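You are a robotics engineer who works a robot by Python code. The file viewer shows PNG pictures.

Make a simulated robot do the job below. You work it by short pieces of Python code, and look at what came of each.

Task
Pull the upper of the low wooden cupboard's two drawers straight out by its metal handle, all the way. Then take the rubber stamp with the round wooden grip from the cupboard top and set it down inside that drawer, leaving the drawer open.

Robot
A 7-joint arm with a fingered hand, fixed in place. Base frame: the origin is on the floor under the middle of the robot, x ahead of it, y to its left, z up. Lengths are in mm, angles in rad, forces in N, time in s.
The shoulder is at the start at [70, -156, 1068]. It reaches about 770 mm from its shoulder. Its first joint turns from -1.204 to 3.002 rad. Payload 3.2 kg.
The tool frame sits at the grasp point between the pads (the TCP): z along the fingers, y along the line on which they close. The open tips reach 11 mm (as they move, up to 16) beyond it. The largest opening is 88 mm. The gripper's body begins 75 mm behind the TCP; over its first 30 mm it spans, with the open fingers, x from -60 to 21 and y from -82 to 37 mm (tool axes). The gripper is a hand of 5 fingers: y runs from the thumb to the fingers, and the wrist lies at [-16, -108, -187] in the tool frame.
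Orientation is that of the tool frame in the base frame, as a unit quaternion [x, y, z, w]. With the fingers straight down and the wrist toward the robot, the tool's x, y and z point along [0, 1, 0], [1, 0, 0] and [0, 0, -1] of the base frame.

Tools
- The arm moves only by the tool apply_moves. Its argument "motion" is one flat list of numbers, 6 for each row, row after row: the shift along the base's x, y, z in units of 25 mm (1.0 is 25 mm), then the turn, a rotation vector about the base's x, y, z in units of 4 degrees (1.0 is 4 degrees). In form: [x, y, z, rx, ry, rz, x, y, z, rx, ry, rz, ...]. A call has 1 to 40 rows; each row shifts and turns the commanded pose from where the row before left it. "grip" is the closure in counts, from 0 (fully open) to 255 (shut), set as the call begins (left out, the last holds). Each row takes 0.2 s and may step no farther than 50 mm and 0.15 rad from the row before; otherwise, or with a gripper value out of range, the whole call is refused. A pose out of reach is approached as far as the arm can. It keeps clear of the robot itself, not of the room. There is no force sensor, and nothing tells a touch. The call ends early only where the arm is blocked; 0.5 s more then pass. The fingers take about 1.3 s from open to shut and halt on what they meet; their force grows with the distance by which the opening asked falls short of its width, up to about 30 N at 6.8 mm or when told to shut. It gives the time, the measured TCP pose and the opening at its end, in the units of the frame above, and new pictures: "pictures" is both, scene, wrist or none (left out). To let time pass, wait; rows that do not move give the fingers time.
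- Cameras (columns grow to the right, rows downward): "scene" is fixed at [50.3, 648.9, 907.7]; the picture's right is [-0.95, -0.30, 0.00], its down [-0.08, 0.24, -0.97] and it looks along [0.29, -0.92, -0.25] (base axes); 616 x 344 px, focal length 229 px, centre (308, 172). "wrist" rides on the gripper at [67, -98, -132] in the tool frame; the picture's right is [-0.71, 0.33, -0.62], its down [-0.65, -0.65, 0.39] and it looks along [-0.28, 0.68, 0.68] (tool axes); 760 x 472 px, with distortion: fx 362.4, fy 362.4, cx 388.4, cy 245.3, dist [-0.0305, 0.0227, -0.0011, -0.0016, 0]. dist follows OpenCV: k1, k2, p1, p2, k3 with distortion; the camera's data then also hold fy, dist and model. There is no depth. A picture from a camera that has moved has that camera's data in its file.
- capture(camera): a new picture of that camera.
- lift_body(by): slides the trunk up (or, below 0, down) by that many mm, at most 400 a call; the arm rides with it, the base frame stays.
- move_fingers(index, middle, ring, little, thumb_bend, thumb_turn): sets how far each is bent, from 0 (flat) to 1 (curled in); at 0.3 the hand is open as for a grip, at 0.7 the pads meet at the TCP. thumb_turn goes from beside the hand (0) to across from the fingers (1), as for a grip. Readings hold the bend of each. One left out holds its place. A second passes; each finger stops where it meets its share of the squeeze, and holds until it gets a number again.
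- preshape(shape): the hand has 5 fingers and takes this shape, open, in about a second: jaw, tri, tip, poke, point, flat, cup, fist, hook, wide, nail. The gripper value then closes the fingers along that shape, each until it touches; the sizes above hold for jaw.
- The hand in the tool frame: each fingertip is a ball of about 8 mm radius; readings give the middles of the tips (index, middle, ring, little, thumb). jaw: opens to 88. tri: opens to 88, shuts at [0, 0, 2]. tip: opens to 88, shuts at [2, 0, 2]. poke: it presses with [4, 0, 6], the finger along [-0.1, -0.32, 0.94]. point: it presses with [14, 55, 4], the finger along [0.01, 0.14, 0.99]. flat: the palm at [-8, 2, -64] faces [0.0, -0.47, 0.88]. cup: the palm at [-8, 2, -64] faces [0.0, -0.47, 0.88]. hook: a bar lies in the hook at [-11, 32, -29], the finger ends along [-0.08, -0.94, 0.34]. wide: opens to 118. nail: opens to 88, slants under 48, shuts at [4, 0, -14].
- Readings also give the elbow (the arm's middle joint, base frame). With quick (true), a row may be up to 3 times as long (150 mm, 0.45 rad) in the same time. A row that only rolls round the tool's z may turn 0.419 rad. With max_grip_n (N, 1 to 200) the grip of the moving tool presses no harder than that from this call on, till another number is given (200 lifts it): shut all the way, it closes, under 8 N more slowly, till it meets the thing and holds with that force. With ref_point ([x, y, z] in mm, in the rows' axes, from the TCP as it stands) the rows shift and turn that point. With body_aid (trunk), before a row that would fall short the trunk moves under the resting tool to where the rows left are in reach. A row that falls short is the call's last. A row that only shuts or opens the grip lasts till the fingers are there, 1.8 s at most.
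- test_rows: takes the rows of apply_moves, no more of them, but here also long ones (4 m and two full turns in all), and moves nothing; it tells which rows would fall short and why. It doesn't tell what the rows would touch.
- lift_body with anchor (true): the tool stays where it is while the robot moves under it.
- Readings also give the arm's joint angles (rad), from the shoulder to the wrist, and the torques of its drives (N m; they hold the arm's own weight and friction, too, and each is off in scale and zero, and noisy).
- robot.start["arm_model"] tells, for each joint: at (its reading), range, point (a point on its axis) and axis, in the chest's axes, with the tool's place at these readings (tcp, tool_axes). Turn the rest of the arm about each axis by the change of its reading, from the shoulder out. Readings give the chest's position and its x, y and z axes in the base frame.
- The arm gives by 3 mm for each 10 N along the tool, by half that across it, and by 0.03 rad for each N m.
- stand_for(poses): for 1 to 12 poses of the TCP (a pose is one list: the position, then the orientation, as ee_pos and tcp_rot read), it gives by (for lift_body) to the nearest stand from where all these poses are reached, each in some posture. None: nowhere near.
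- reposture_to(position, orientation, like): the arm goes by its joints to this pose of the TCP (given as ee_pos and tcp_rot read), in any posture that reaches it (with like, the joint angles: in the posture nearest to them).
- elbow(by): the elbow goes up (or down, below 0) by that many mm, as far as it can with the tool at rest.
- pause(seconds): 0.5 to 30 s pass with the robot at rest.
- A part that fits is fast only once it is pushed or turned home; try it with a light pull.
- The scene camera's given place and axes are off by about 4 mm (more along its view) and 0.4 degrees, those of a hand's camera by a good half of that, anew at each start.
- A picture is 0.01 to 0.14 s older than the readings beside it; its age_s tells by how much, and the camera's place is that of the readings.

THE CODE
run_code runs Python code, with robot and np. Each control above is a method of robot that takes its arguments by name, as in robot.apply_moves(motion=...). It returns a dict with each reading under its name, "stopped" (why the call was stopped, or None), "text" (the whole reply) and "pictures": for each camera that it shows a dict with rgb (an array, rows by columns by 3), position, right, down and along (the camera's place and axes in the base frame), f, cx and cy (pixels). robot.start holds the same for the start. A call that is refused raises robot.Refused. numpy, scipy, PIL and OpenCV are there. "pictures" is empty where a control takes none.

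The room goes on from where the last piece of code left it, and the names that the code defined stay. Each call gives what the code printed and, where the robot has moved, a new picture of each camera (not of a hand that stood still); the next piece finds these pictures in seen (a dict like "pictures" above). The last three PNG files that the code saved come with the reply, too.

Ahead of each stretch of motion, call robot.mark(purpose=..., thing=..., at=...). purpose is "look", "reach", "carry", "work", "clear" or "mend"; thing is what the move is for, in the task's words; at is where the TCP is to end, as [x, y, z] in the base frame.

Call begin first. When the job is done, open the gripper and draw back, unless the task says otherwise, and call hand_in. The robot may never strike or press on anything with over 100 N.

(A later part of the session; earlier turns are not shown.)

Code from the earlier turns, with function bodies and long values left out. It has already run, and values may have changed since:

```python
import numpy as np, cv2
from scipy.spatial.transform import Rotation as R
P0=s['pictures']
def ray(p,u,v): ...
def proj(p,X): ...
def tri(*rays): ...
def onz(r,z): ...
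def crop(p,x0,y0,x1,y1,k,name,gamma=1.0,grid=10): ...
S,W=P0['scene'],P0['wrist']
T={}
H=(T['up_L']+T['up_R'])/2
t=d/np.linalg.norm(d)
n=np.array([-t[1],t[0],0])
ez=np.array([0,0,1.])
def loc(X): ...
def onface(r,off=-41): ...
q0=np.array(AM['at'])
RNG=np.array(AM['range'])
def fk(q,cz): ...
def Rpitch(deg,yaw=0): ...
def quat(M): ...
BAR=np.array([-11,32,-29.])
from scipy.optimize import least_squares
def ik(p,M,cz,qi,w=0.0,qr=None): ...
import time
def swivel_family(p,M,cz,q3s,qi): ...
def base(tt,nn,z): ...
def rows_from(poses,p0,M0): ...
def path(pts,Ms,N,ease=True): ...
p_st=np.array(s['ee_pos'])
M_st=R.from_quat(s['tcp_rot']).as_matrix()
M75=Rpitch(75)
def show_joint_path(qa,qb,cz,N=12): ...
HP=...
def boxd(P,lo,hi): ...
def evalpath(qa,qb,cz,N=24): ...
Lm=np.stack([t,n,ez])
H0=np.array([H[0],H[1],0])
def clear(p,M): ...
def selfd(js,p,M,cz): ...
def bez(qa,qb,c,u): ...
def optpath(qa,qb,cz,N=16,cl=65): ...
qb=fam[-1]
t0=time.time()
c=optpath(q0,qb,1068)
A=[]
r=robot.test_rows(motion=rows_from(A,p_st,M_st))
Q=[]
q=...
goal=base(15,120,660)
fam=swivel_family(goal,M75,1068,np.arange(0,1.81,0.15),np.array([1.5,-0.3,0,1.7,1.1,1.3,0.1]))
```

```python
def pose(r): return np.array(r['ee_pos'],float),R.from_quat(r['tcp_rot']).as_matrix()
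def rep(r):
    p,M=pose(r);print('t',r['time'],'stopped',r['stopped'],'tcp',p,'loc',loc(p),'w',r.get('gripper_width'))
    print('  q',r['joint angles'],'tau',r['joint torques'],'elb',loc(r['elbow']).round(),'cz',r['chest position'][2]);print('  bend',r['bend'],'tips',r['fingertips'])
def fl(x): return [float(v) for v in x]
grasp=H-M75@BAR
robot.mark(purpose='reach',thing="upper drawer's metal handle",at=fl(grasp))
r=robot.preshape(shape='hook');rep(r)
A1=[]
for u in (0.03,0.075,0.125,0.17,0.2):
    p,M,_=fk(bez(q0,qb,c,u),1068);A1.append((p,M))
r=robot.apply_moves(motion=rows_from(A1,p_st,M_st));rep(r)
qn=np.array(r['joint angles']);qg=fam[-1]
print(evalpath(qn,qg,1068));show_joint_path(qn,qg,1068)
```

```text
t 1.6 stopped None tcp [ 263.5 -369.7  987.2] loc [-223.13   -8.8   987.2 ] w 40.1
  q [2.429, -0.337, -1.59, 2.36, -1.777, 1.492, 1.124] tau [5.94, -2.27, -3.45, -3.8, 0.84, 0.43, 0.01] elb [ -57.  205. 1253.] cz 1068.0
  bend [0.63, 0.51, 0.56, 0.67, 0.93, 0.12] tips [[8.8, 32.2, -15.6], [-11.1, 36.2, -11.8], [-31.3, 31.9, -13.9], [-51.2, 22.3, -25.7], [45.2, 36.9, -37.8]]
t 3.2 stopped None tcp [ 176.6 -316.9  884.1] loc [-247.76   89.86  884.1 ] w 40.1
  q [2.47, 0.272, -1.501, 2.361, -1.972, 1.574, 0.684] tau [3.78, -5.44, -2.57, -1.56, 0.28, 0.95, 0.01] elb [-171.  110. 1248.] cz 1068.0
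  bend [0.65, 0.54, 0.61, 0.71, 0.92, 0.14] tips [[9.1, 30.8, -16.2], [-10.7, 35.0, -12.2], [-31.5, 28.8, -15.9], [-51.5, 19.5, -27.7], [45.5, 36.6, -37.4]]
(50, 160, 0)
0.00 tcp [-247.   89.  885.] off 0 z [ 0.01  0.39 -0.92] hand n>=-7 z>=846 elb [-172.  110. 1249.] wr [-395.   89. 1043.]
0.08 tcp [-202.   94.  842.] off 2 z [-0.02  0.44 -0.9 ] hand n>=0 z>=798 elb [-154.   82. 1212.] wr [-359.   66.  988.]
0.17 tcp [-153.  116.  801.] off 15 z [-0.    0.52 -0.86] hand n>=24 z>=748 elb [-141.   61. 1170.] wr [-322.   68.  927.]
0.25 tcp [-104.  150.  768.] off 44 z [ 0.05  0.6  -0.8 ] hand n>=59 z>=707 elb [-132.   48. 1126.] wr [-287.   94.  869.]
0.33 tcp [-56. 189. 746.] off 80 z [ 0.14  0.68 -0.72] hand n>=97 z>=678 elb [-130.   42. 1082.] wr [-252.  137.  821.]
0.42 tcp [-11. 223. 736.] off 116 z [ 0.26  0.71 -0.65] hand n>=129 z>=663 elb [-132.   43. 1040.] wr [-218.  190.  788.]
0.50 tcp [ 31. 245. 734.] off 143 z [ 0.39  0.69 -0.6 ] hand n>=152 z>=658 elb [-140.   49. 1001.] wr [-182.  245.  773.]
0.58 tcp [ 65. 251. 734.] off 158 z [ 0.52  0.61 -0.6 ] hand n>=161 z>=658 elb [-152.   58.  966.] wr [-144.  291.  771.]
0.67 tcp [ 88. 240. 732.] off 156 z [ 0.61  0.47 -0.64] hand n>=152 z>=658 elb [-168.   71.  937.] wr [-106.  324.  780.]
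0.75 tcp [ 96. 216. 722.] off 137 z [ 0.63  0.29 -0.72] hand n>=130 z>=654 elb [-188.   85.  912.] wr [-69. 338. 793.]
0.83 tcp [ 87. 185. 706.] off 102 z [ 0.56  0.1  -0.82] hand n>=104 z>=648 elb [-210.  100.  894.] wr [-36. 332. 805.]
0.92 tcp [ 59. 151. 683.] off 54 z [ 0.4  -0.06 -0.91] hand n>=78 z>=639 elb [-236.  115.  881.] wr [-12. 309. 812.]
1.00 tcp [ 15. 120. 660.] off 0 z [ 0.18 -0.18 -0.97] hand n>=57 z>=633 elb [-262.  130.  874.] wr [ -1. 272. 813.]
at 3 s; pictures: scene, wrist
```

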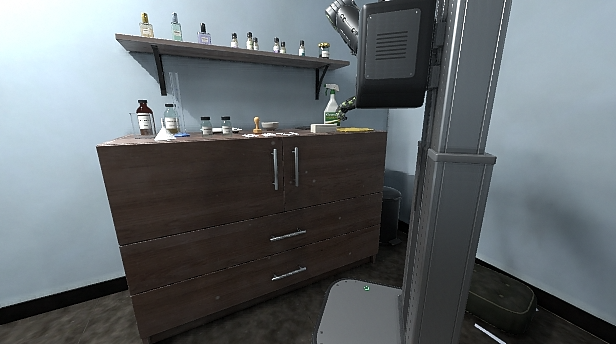

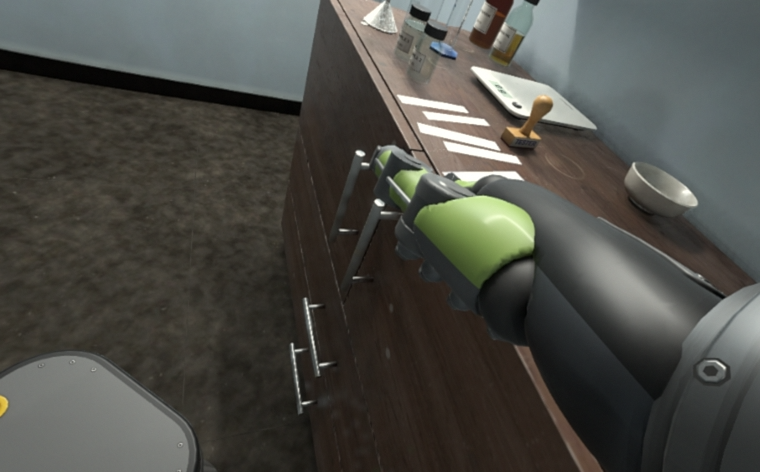

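```python
P1=dict(seen)
r=robot.reposture_to(position=fl(goal),orientation=fl(quat(M75)),like=fl(qg));rep(r)
```

```text
t 9.1 stopped None tcp [ 341.9 -110.1  659.9] loc [ 15.2  120.57 659.9 ] w 40.1
  q [0.361, 0.723, 1.745, 2.082, -0.302, 1.92, -1.08] tau [5.76, 0.65, 3.21, 5.27, -0.79, 0.52, 0.02] elb [-256.  126.  880.] cz 1068.3
  bend [0.65, 0.54, 0.61, 0.71, 0.92, 0.14] tips [[9.1, 30.8, -16.2], [-10.7, 35.0, -12.2], [-31.5, 28.8, -15.9], [-51.5, 19.5, -27.7], [45.5, 36.6, -37.4]]
at 9 s; pictures: scene, wrist
```

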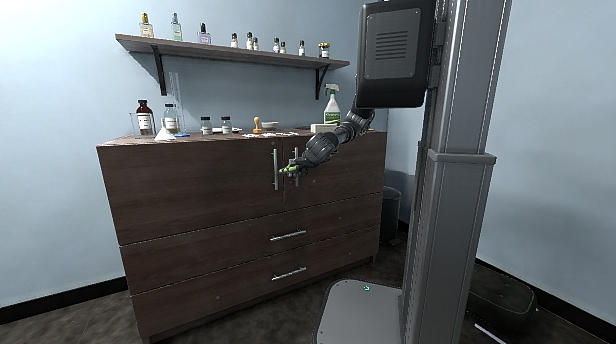

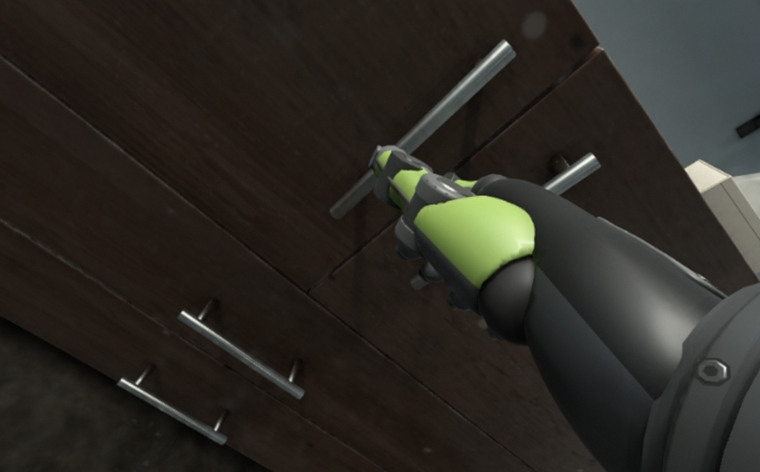

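```python
P2=dict(seen);pc,Mc=pose(r)
for dz in (160,200,240):
  for p1,p2 in ((70,70),(75,75),(65,80)):
    ps=[(base(15,120,660),Mc)]
    for sv in np.arange(0,401,25):
        M=Rpitch(p1+(p2-p1)*sv/400);ps.append((H+n*sv-M@BAR+ez*dz,M))
    x=robot.test_rows(motion=rows_from(ps[1:],pc,Mc));print(dz,p1,p2,x['text'].split('\n')[0][:230])
crop(P2['wrist'],100,280,330,460,5,'a.png',0.7,20)
crop(P2['scene'],260,100,380,200,9,'b.png',0.7,10)
```

```text
160 70 70 would fall short: row 14, 15, 16, 17 (row 14: the arm would meet the robot's body; short by 19.0 mm and 0.0 rad; no clear posture reaches the last pose from here; it does with the tool turned by [0.367, 0.367, 0.0] rad about the b
160 75 75 would fall short: row 15, 16, 17 (row 15: the arm would meet the robot's body; short by 18.0 mm and 0.0 rad; no clear posture reaches the last pose from here; it does with the tool turned by [0.192, 0.192, 0.0] rad about the base 
160 65 80 would fall short: row 16, 17 (row 16: the arm would meet the robot's body; short by 27.0 mm and 0.017 rad; the last pose is in reach with the trunk moved by -100.0 mm; with body_aid the robot looks for a place from which the rows 
200 70 70 would fall short: row 15, 16, 17 (row 15: the arm would meet the robot's body; short by 8.0 mm and 0.0 rad; no clear posture reaches the last pose from here; it does with the tool turned by [0.192, 0.192, 0.0] rad about the base a
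200 75 75 would fall short: row 16, 17 (row 16: the arm would meet the robot's body; short by 13.0 mm and 0.0 rad; no clear posture reaches the last pose from here; it does with the tool turned by [0.192, 0.192, 0.0] rad about the base axes
200 65 80 would fall short: row 17 (row 17: the arm would meet the robot's body; short by 22.0 mm and 0.017 rad; no clear posture reaches the last pose from here; it does with the tool turned by [0.192, 0.192, 0.0] rad about the base axes; 
240 70 70 would fall short: row 16, 17 (row 16: the arm would meet the robot's body; short by 11.0 mm and 0.0 rad; no clear posture reaches the last pose from here; it does with the tool turned by [0.192, 0.192, 0.0] rad about the base axes
240 75 75 would fall short: row 17 (row 17: the arm would meet the robot's body; short by 18.0 mm and 0.0 rad; no clear posture reaches the last pose from here; it does with the tool turned by [0.192, 0.192, 0.0] rad about the base axes; wi
240 65 80 every row is in reach
at 9 s; pictures: scene, wrist, a.png, b.png
```

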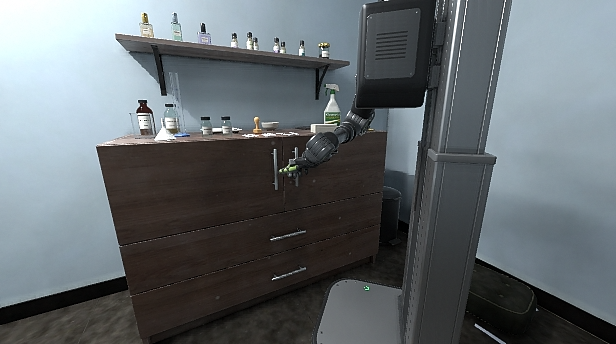

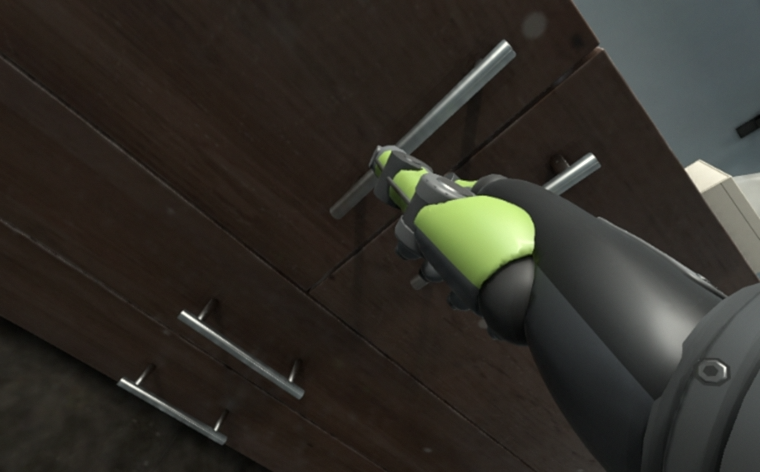

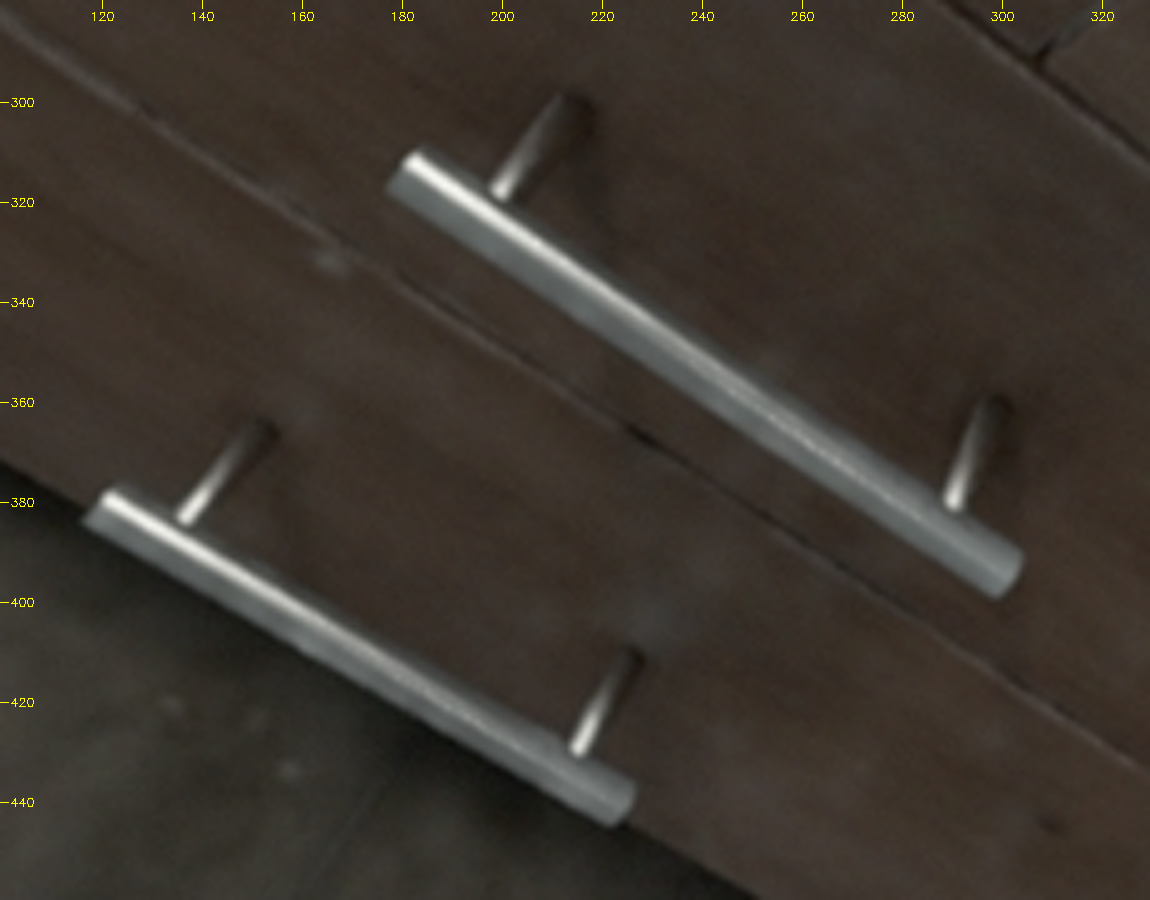

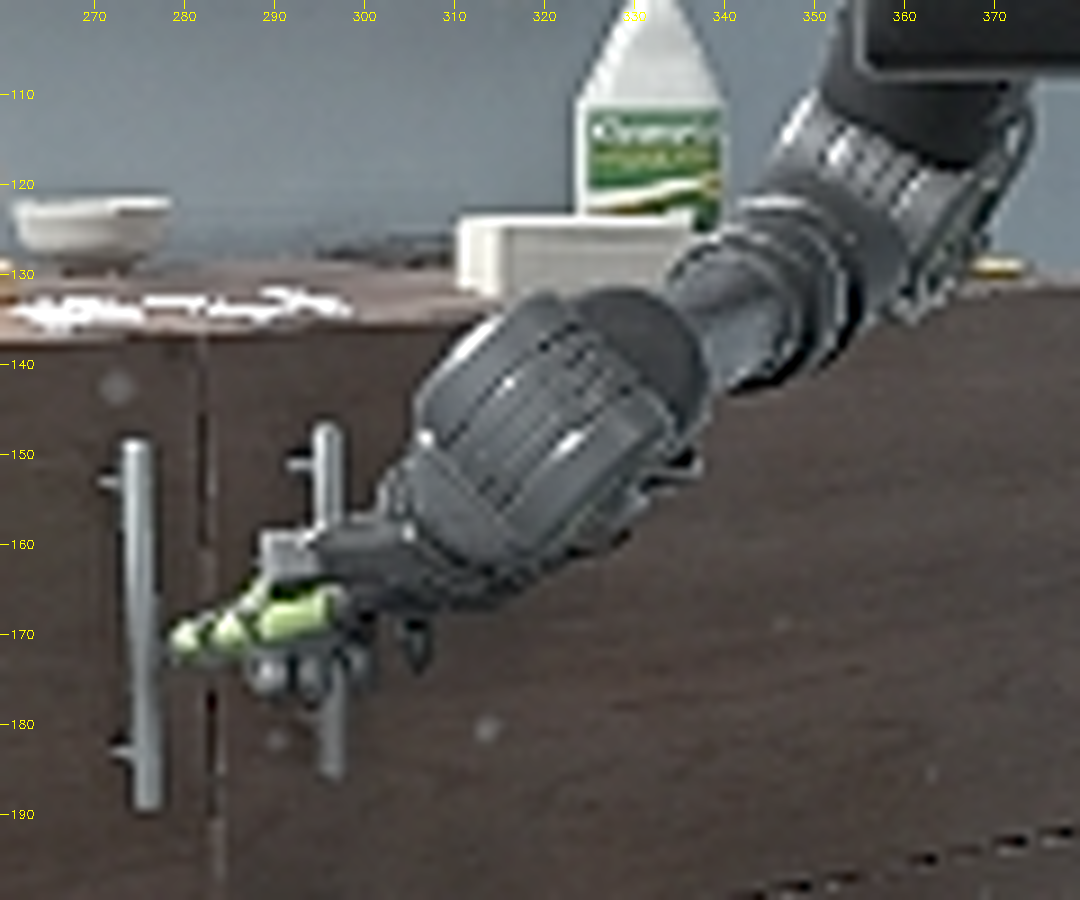

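```python
r=robot.lift_body(by=-225);rep(r)
```

```text
t 12.5 stopped None tcp [ 342.3 -110.   434.3] loc [ 15.55 120.36 434.3 ] w 40.1
  q [0.346, 0.721, 1.761, 2.079, -0.314, 1.911, -1.091] tau [5.21, 0.62, 3.23, 5.13, -0.75, 0.53, 0.0] elb [-259.  127.  652.] cz 844.8
  bend [0.65, 0.54, 0.61, 0.71, 0.92, 0.14] tips [[9.1, 30.8, -16.2], [-10.7, 35.0, -12.2], [-31.5, 28.8, -15.9], [-51.5, 19.5, -27.7], [45.5, 36.6, -37.4]]
at 12 s; pictures: scene, wrist
```

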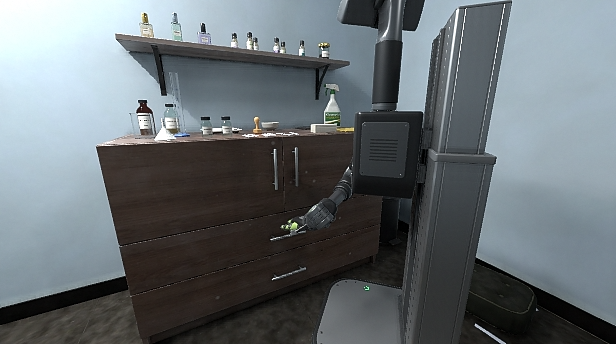

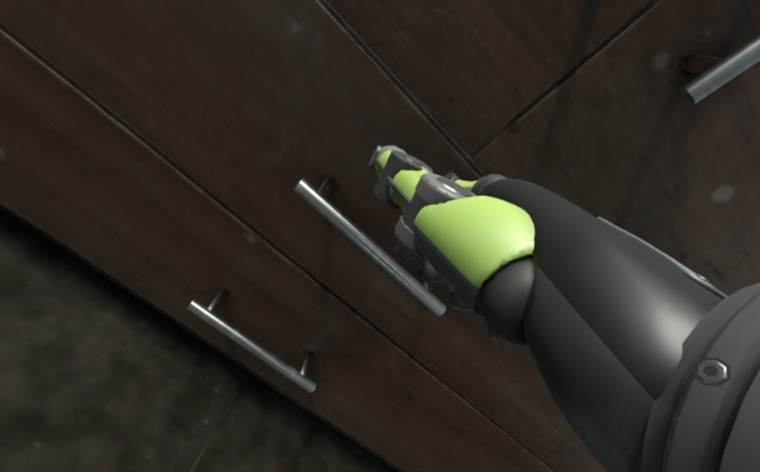

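```python
P3=dict(seen)
crop(P3['wrist'],280,160,470,330,6,'a.png',0.7,10)
crop(P1['wrist'],270,280,360,420,7,'b.png',0.7,10)
crop(P3['scene'],255,190,355,260,11,'c.png',0.7,10)
```

```text
at 12 s; pictures: a.png, b.png, c.png
```

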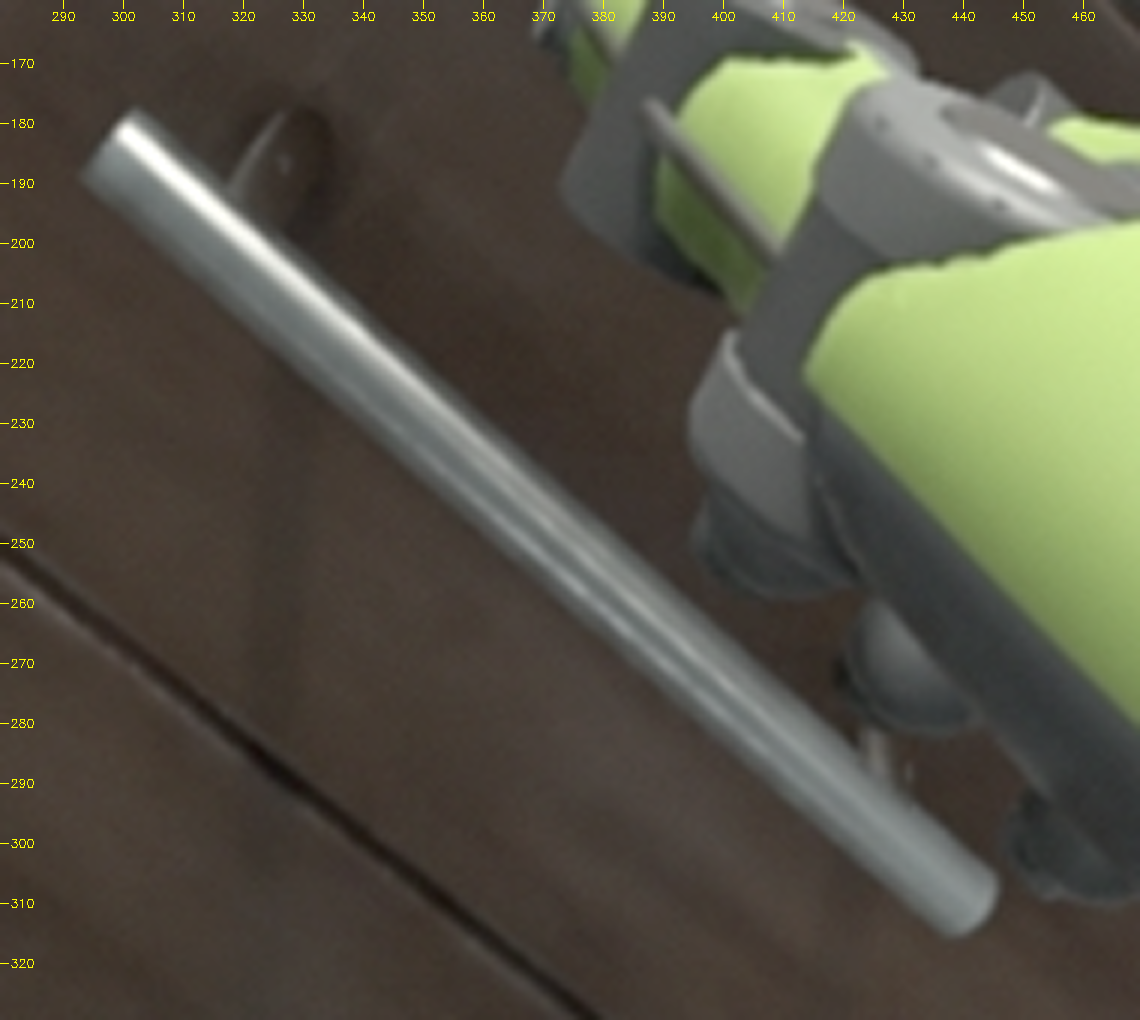

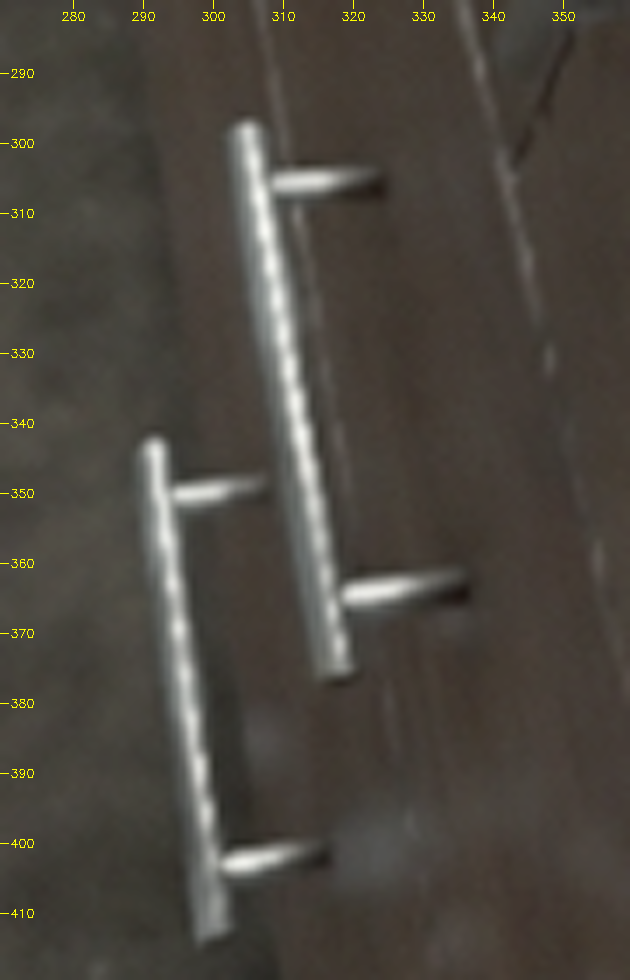

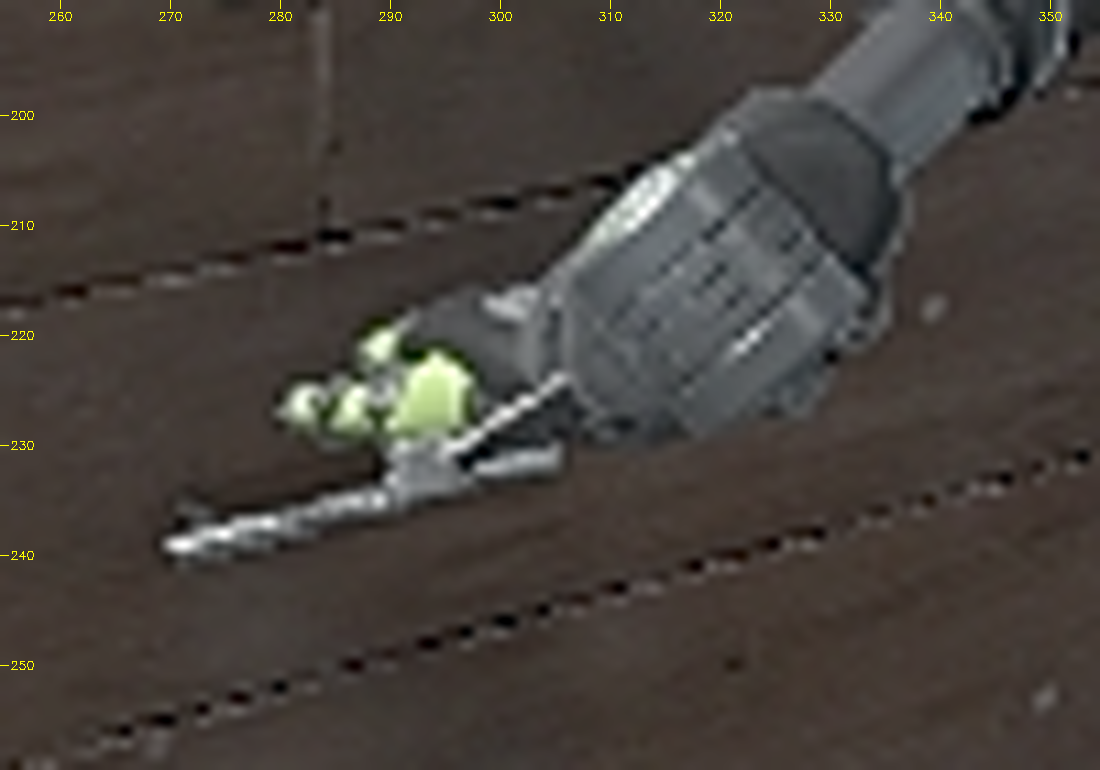

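```python
Ws=[P0['wrist'],P1['wrist'],P2['wrist'],P3['wrist']]
obs={'L':[(137,235.3),(304.8,297.3),(180.2,313),(297.6,183.3)],
'R':[(143,325),(317.5,376.3),(301.5,394.7),(442,311)],
'pL':[(162,246.3),(324.5,306),(214.5,301),(329.5,182.5)],
'pR':[(168,311.5),(336.5,363.5),(299,361),None]}
for k,o in obs.items():
    X,e=tri(*[ray(w,*uv) for w,uv in zip(Ws,o) if uv]);print(k,X,loc(X),e)
    X,e=tri(*[ray(w,*uv) for w,uv in list(zip(Ws,o))[2:] if uv]+([] if o[3] else [ray(Ws[1],*o[1])]));print('   near',loc(X),e)
X,e=tri(ray(Ws[0],411,110.5),ray(Ws[1],543,104.5));print(loc(X),e)
w=Ws[3];print('bar dia',np.hypot(302-293.2,177.5-189)/362.4*((T['up_L']-w['position'])@w['along']))
```

```text
L [ 476.31 -147.37  380.9 ] [ 84.52  -0.47 380.9 ] [0.3, 2.0, 0.8, 1.5]
   near [ 83.84   0.17 380.37] [0.6, 0.6]
R [ 356.45 -266.18  380.31] [-84.25  -0.6  380.31] [0.5, 0.6, 0.2, 0.1]
   near [-84.    -0.2  380.61] [0.1, 0.1]
pL [ 489.83 -189.8   377.32] [ 64.28 -40.13 377.32] [0.5, 0.7, 0.6, 0.4]
   near [ 64.42 -38.78 378.36] [0.4, 0.4]
pR [ 398.69 -280.46  377.19] [-64.27 -40.47 377.19] [0.6, 1.2, 0.6]
   near [-64.17 -40.94 376.9 ] [0.8, 0.8]
[  44.68 -233.38  884.74] [0.1, 0.1]
bar dia 11.243769494158515
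at 12 s; pictures: none, as the robot has not moved
```

```python
H=base(0,-0.3,380.0);H0=np.array([H[0],H[1],0])
gb=np.array([-14,7.9,-14.]);grasp=H-M75@gb;print(loc(grasp))
pc,Mc=pose(r)
ps=[(H+n*sv-M75@np.array([-14,0,-14.]),M75) for sv in np.arange(0,426,25)]
print(robot.test_rows(motion=rows_from(ps,pc,Mc))['text'][:200])
robot.mark(purpose='reach',thing="upper drawer's metal handle",at=fl(grasp))
r=robot.preshape(shape='jaw');rep(r)
pc,Mc=pose(r)
A=path([pc,base(14.5,60,428),base(14,18,413),grasp+36*ez+1.5*n],[Mc,M75,M75,M75],8)
r=robot.apply_moves(motion=rows_from(A,pc,Mc),grip=156);rep(r)
cmd=A[-1]
p,M=pose(r);print([loc(p+M@np.array(f)).round(1) for f in r['fingertips']])
```

```text
[ 14.     4.01 364.43]
would fall short: row 18 (row 18: the arm would meet the robot's body; short by 17.0 mm and 0.0 rad; no clear posture reaches the last pose from here; it does with the tool turned by [0.192, 0.192, 0.
t 13.4 stopped None tcp [ 342.2 -109.5  434.5] loc [ 15.83 121.09 434.5 ] w 83.9
  q [0.346, 0.721, 1.761, 2.079, -0.314, 1.913, -1.091] tau [5.35, 1.33, 3.32, 5.36, -0.69, 0.51, -0.03] elb [-259.  127.  652.] cz 844.8
  bend [0.32, 0.33, 0.31, 0.3, 0.3, 0.92] tips [[7.5, 47.6, -0.4], [-9.5, 49.3, 2.5], [-28.5, 51.4, -0.4], [-48.8, 45.8, -19.9], [7.4, -46.8, 4.8]]
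t 15.4 stopped None tcp [ 422.4 -194.1  401.5] loc [ 13.33   4.54 401.5 ] w 36.8
  q [0.44, 0.866, 1.845, 1.866, -0.169, 1.56, -1.119] tau [7.23, 3.35, 4.42, 4.27, -0.8, 0.42, 0.05] elb [-271.   99.  683.] cz 842.7
  bend [0.56, 0.54, 0.54, 0.57, 0.55, 1.0] tips [[8.0, 24.4, 2.9], [-10.3, 25.0, 2.8], [-27.5, 24.9, 1.0], [-44.6, 25.1, -12.1], [0.2, -25.0, 1.3]]
[array([ 21.4, -19.7, 405.1]), array([  3.1, -20.4, 405.3]), array([-14.1, -19.9, 407.1]), array([-31.2, -16.7, 419.8]), array([ 13.4,  28.3, 393.7])]
at 15 s; pictures: scene, wrist
```

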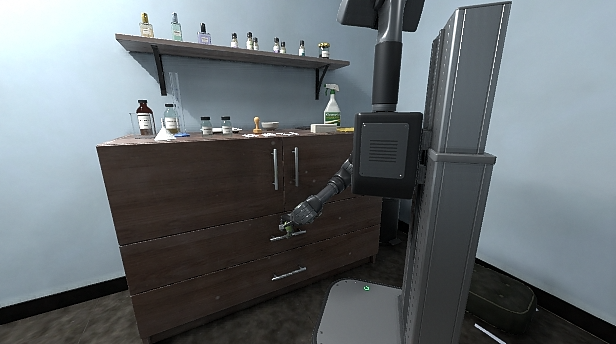

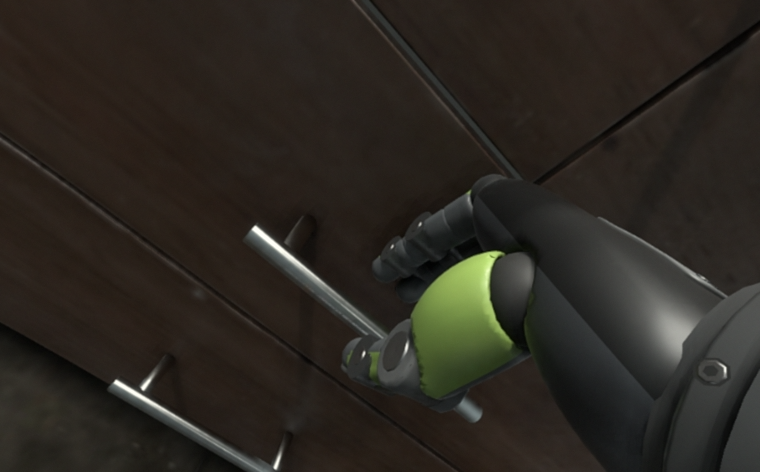

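```python
P4=dict(seen)
print(proj(P4['wrist'],[H+84.3*t,H-84.3*t]))
pc,Mc=pose(r)
A=[(pc+(grasp-pc)*u,M75) for u in (0.3,0.65,0.9,1.0)]
r=robot.apply_moves(motion=rows_from(A,pc,Mc));rep(r)
p,M=pose(r);print([loc(p+M@np.array(f)).round(1) for f in r['fingertips']])
```

```text
[[248.24 233.38]
 [475.98 418.31]]
t 16.6 stopped None tcp [ 422.9 -192.7  365.6] loc [ 14.67   5.19 365.6 ] w 36.8
  q [0.407, 0.787, 1.833, 1.712, -0.222, 1.484, -1.075] tau [6.97, 2.71, 4.16, 4.16, -0.73, 0.43, 0.02] elb [-259.  107.  668.] cz 843.0
  bend [0.56, 0.54, 0.54, 0.57, 0.55, 1.0] tips [[8.0, 24.4, 2.9], [-10.3, 25.0, 2.8], [-27.5, 24.9, 1.0], [-44.6, 25.1, -12.1], [0.2, -25.0, 1.3]]
[array([ 22.8, -19.1, 369.2]), array([  4.5, -19.7, 369.5]), array([-12.7, -19.2, 371.2]), array([-29.8, -16. , 383.9]), array([ 14.8,  29. , 357.7])]
at 17 s; pictures: scene, wrist
```

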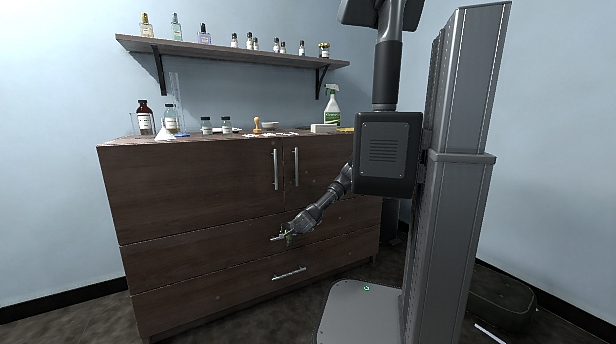

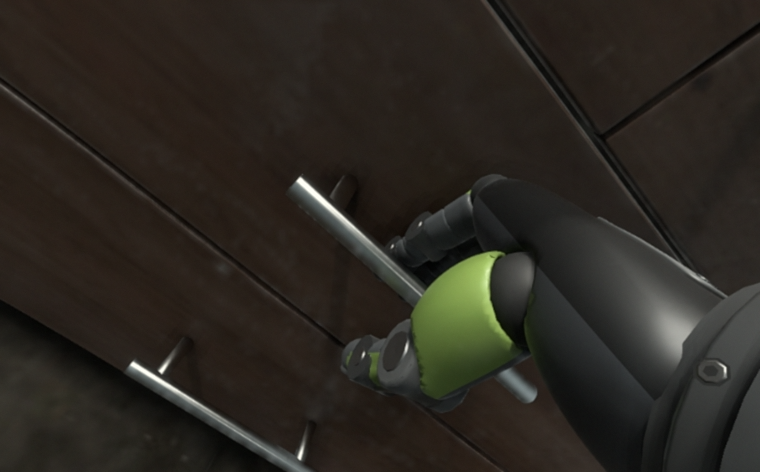

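```python
pc,Mc=pose(r);tau0=np.array(r['joint torques'])
A=[(pc+(-5*n-2.5*ez)*u,Mc) for u in (0.2,0.5,0.8,1.0,1.0)]
r=robot.apply_moves(motion=rows_from(A,pc,Mc),grip=255);rep(r)
p,M=pose(r);print([loc(p+M@np.array(f)).round(1) for f in r['fingertips']])
```

```text
t 18.1 stopped None tcp [ 427.5 -195.2  362.4] loc [ 16.18   0.17 362.4 ] w 10.5
  q [0.414, 0.782, 1.833, 1.686, -0.215, 1.463, -1.075] tau [7.02, 2.02, 4.01, 4.17, -0.47, 0.46, 0.06] elb [-258.  110.  668.] cz 843.0
  bend [0.48, 0.7, 0.67, 0.56, 0.69, 1.0] tips [[8.1, 31.6, 3.1], [-9.9, 8.1, 4.0], [-27.0, 10.2, 1.0], [-44.2, 26.0, -11.7], [-0.9, -9.2, 3.1]]
[array([ 24.4, -31.1, 367.6]), array([  6.3,  -8.7, 360.7]), array([-10.8, -10. , 364.1]), array([-27.9, -22. , 380.5]), array([ 15.3,   8.3, 357. ])]
at 18 s; pictures: scene, wrist
```

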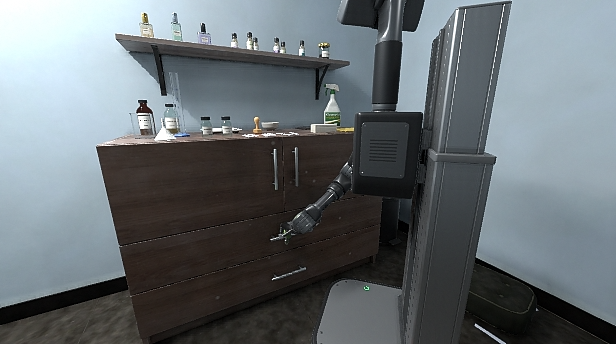

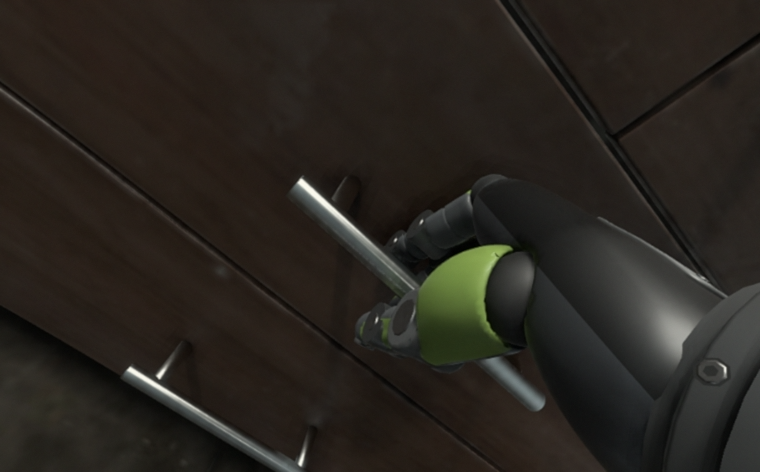

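```python
x=robot.capture(camera='wrist');print(x['text'])
crop(x['pictures']['wrist'],300,150,560,420,4,'a.png',0.6,20)
crop(seen['scene'],260,200,330,255,14,'b.png',0.7,10)
print(proj(x['pictures']['wrist'],[H+84.3*t,H-84.3*t]))
```

```text
taken
[[293.78 182.29]
 [538.59 401.77]]
at 19 s; pictures: a.png, b.png
```

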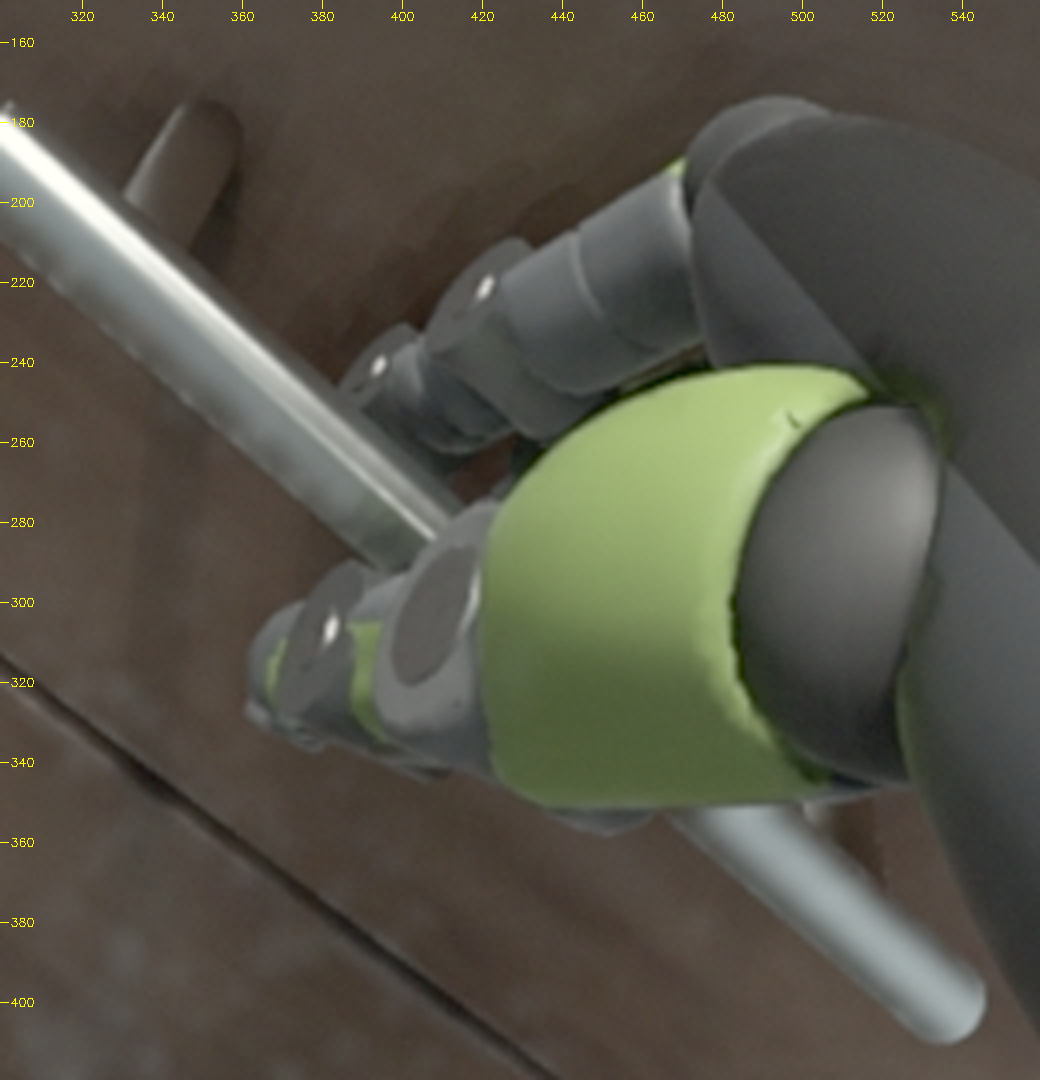

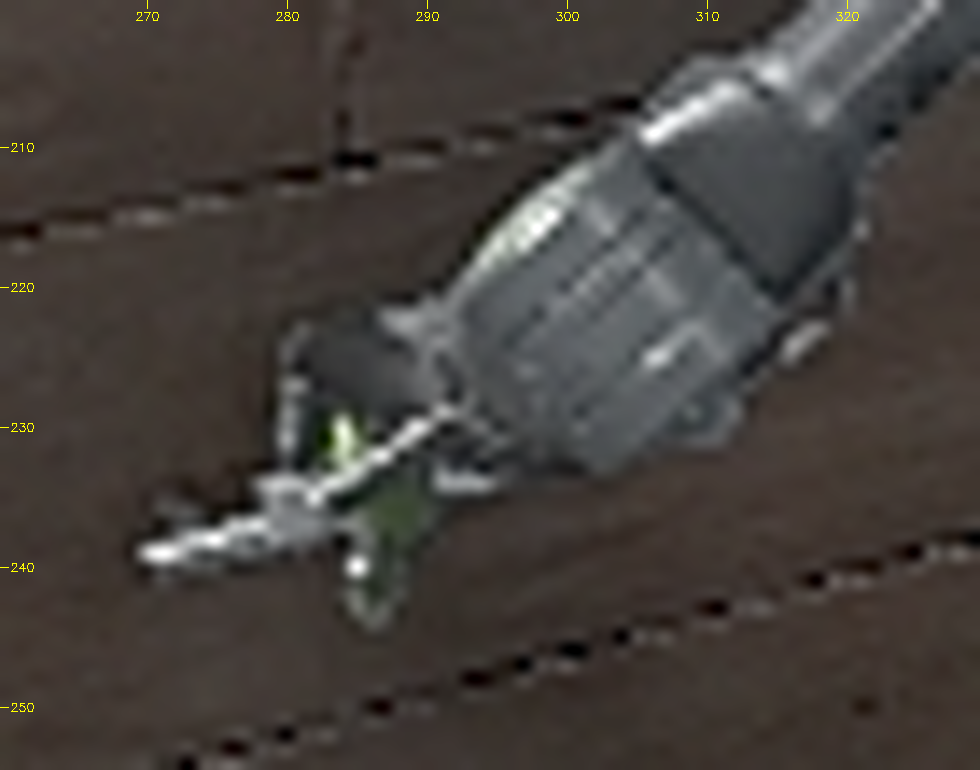

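```python
g0,Mg=pose(r)
robot.mark(purpose='work',thing="upper drawer",at=fl(g0+330*n))
def pull(steps,**kw):
    m=[]
    for d in steps: m+=fl(n*d/25)+[0,0,0]
    return robot.apply_moves(motion=m,**kw)
r=pull([4,8,12,14,12,8]);rep(r);tot=58
p,M=pose(r);print(loc(p)-loc(g0),[loc(p+M@np.array(f)).round(1) for f in r['fingertips']])
```

```text
t 20.3 stopped None tcp [ 391.8 -161.3  358.5] loc [ 14.65  49.38 358.5 ] w 4.1
  q [0.36, 0.73, 1.796, 1.751, -0.272, 1.583, -1.037] tau [3.76, -3.25, 1.22, 9.58, -0.06, 0.26, 0.04] elb [-257.  122.  653.] cz 843.0
  bend [0.6, 0.66, 0.65, 0.49, 0.82, 1.0] tips [[8.2, 18.9, 3.3], [-8.2, 8.7, 5.0], [-27.0, 13.6, 0.1], [-44.1, 32.3, -13.7], [1.1, 6.4, -2.6]]
[-1.53 49.21 -3.9 ] [array([ 22.8,  30.3, 360.1]), array([  6.4,  39.7, 355.9]), array([-12.3,  36.2, 361.9]), array([-29.4,  21.6, 380. ]), array([ 15.8,  43.9, 362.6])]
at 20 s; pictures: scene, wrist
```

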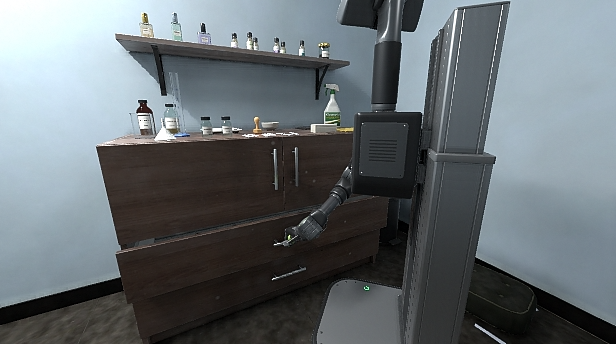

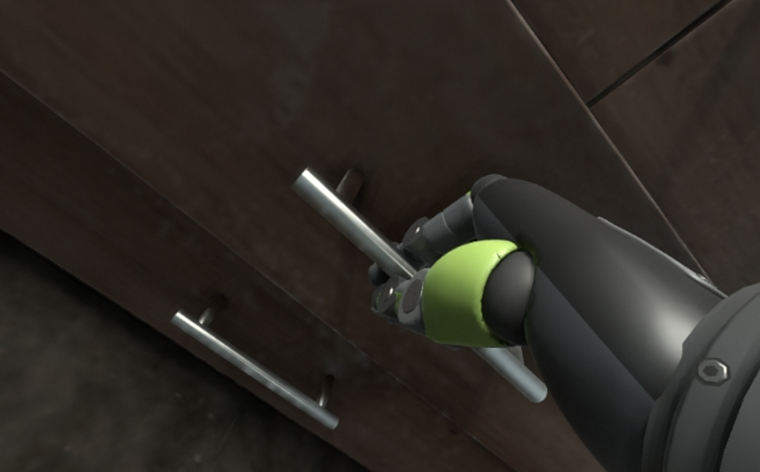

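```python
def jac(q,cz=843):
    p=fk(q,cz)[0];pb=p+fk(q,cz)[1]@np.array([-10,5,-15.])
    J=[]
    for i in range(7):
        d=np.zeros(7);d[i]=1e-4;a,b,_=fk(q+d,cz);J.append((a+b@np.array([-10,5,-15.])-pb)/1e-4/1000)
    return np.array(J)
dt=np.array(r['joint torques'])-tau0
print('F',Lm@np.linalg.lstsq(jac(np.array(r['joint angles'])),dt,rcond=None)[0])
def barpos(w,uvs):
    out=[]
    for uv in uvs: out.append(loc(onz(ray(w,*uv),380)).round(1))
    return out
print(barpos(seen['wrist'],[(299.5,177),(541,395)]))
r=pull([6,12,16,18,18,18,16,12,6]);rep(r);tot+=122
p,M=pose(r);print(tot,loc(p)-loc(g0),np.degrees(R.from_matrix(M@Mg.T).as_rotvec())@Lm.T)
```

```text
F [-1.45 16.84  9.27]
[array([ 83.1,  45.4, 380. ]), array([-88.,  44., 380.])]
t 22.6 stopped None tcp [304.8 -74.5 360.2] loc [ 13.87 172.27 360.2 ] w 4.1
  q [0.258, 0.518, 1.656, 1.773, -0.414, 1.848, -0.944] tau [0.25, -7.65, -1.3, 9.86, 0.33, -0.19, 0.03] elb [-235.  164.  622.] cz 842.6
  bend [0.6, 0.66, 0.65, 0.52, 0.82, 1.0] tips [[8.2, 18.9, 3.3], [-8.3, 10.1, 4.8], [-26.6, 13.0, 1.0], [-43.7, 29.6, -13.3], [1.1, 6.4, -2.6]]
180 [ -2.31 172.1   -2.2 ] [ 0.16  0.02 -0.3 ]
at 23 s; pictures: scene, wrist
```

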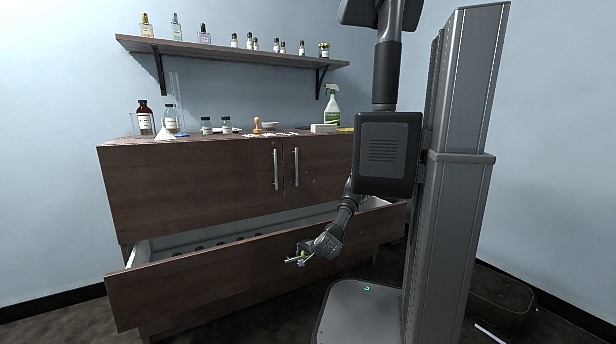

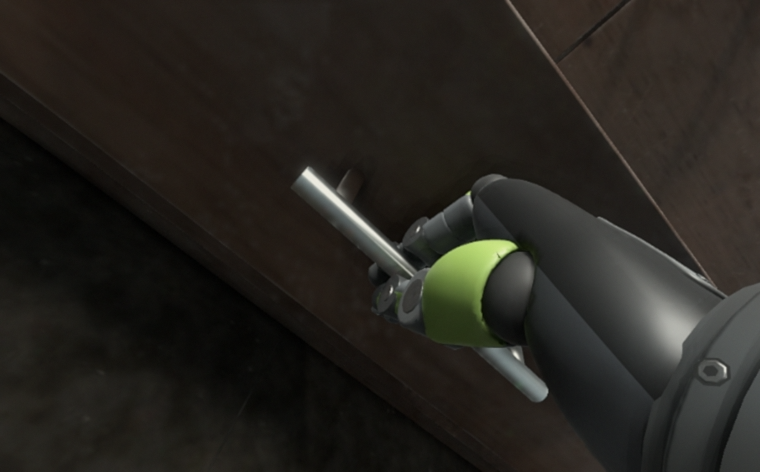

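```python
crop(seen['scene'],100,180,420,300,5,'a.png',0.6,20)
prev=(pose(r)[0]-g0)@n
while tot<345:
    r=pull([10,10]);tot+=20
    p,M=pose(r);cur=(p-g0)@n
    F=Lm@np.linalg.lstsq(jac(np.array(r['joint angles'])),np.array(r['joint torques'])-tau0,rcond=None)[0]
    print(tot,'%.1f lag %.1f step %.1f'%(cur,tot-cur,cur-prev),'z %.1f'%p[2],r['bend'],'F',F,r['stopped'],'q6',r['joint angles'][5],loc(r['elbow']).round())
    if cur-prev<16.5 or tot-cur>12.5 or r['stopped'] or r['bend'][1]<0.6: break
    prev=cur
rep(r)
```

```text
200 192.2 lag 7.8 step 20.1 z 358.7 [0.6, 0.66, 0.65, 0.49, 0.82, 1.0] F [ 1.02 23.08  7.91] None q6 1.881 [-234.  178.  616.]
220 213.3 lag 6.7 step 21.1 z 358.8 [0.6, 0.65, 0.65, 0.57, 0.81, 1.0] F [-0.28 24.94  7.09] None q6 1.918 [-229.  188.  613.]
240 233.6 lag 6.4 step 20.3 z 359.7 [0.6, 0.66, 0.65, 0.53, 0.81, 1.0] F [ 0.41 24.29  9.93] None q6 1.95 [-220.  200.  608.]
260 252.0 lag 8.0 step 18.4 z 358.9 [0.6, 0.66, 0.65, 0.55, 0.81, 1.0] F [ 1.86 25.02 11.1 ] None q6 1.979 [-218.  211.  603.]
280 272.4 lag 7.6 step 20.4 z 357.9 [0.6, 0.65, 0.65, 0.55, 0.81, 1.0] F [ 2.26 26.78  9.74] None q6 1.998 [-215.  228.  598.]
300 292.7 lag 7.3 step 20.4 z 357.5 [0.6, 0.65, 0.65, 0.55, 0.81, 1.0] F [-1.24 28.4  11.68] None q6 2.004 [-215.  247.  595.]
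320 312.6 lag 7.4 step 19.9 z 359.0 [0.6, 0.65, 0.65, 0.55, 0.81, 1.0] F [ 2.13 30.33 11.75] None q6 2.004 [-214.  270.  594.]
340 332.1 lag 7.9 step 19.5 z 358.0 [0.6, 0.65, 0.65, 0.55, 0.81, 1.0] F [ 2.59 31.56 11.76] None q6 2.0 [-216.  284.  594.]
360 351.5 lag 8.5 step 19.4 z 358.9 [0.6, 0.65, 0.64, 0.55, 0.81, 1.0] F [ 1.83 35.15 12.63] None q6 2.004 [-216.  305.  592.]
t 30.5 stopped None tcp [177.6  52.  358.9] loc [ 12.44 351.66 358.9 ] w 4.6
  q [-0.084, 0.058, 1.628, 1.449, -0.766, 2.004, -0.913] tau [-3.28, -13.04, -4.23, 9.05, -0.14, -0.94, 0.05] elb [-216.  305.  592.] cz 842.6
  bend [0.6, 0.65, 0.64, 0.55, 0.81, 1.0] tips [[8.8, 20.1, 2.9], [-8.3, 10.1, 4.8], [-26.9, 13.6, 0.8], [-43.6, 26.4, -12.2], [1.1, 6.4, -2.6]]
at 30 s; pictures: scene, wrist, a.png
```

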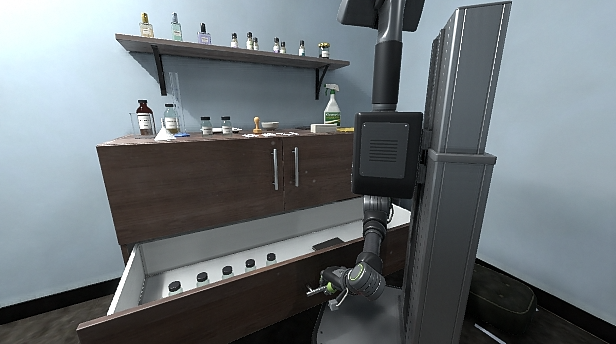

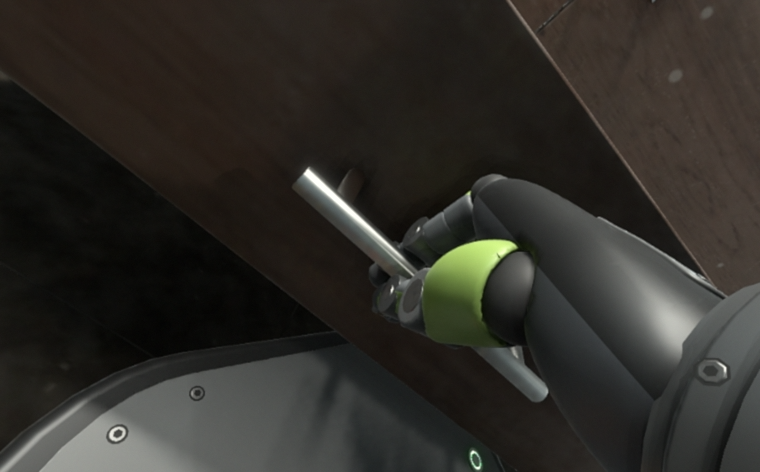

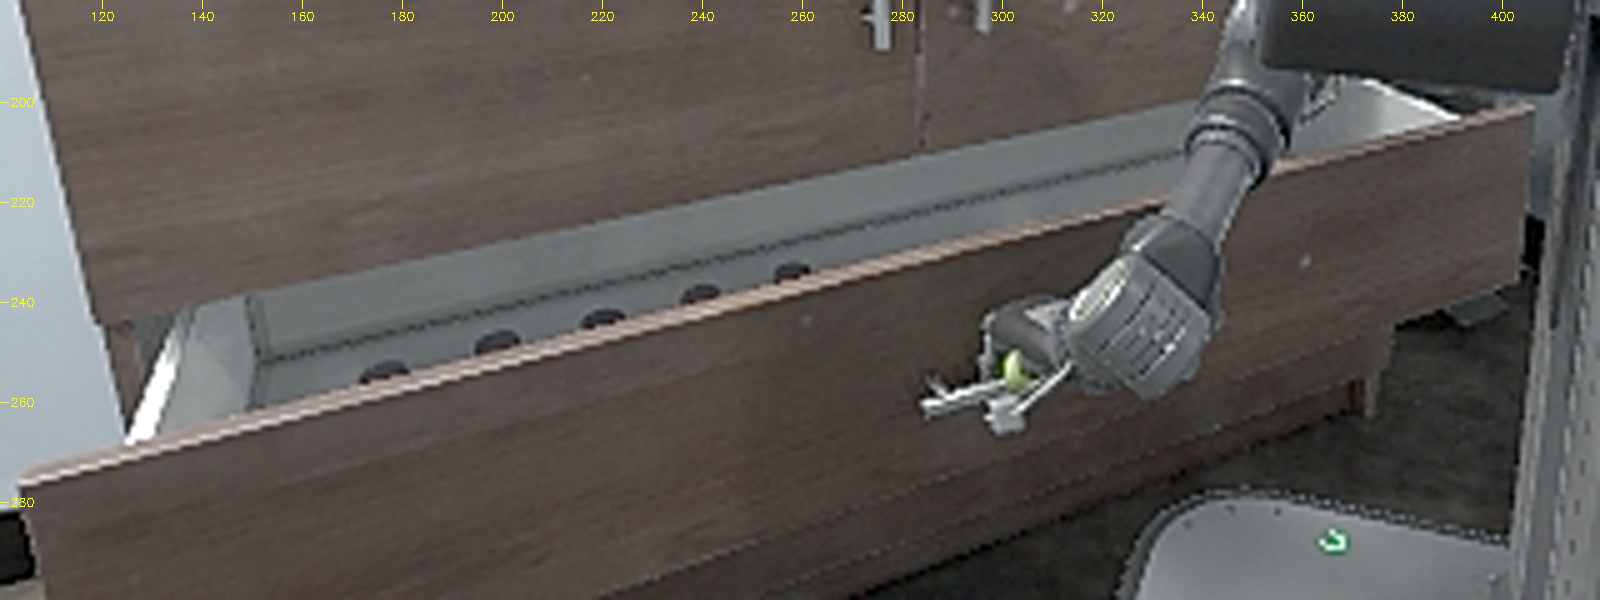

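```python
P5=dict(seen)
crop(seen['scene'],70,190,250,344,7,'a.png',0.8,10)
crop(seen['scene'],240,180,420,344,7,'b.png',0.8,10)
m=[]
for i in range(8): m+=fl(n*10/25)+[0,0,0]
print(robot.test_rows(motion=m)['text'][:400])
```

```text
would fall short: row 5, 6, 7, 8 (row 5: the arm would meet the robot's body; short by 6.0 mm and 0.0 rad; no clear posture reaches the last pose from here; it does with the tool turned by [0.192, 0.192, 0.0] rad about the base axes; with body_aid the robot looks for a place from which the rows are in reach)
fingertips at the last pose, as now bent (base frame): [[138.0, 106.0, 364.0], [120.0, 102
at 30 s; pictures: scene, wrist, a.png, b.png
```

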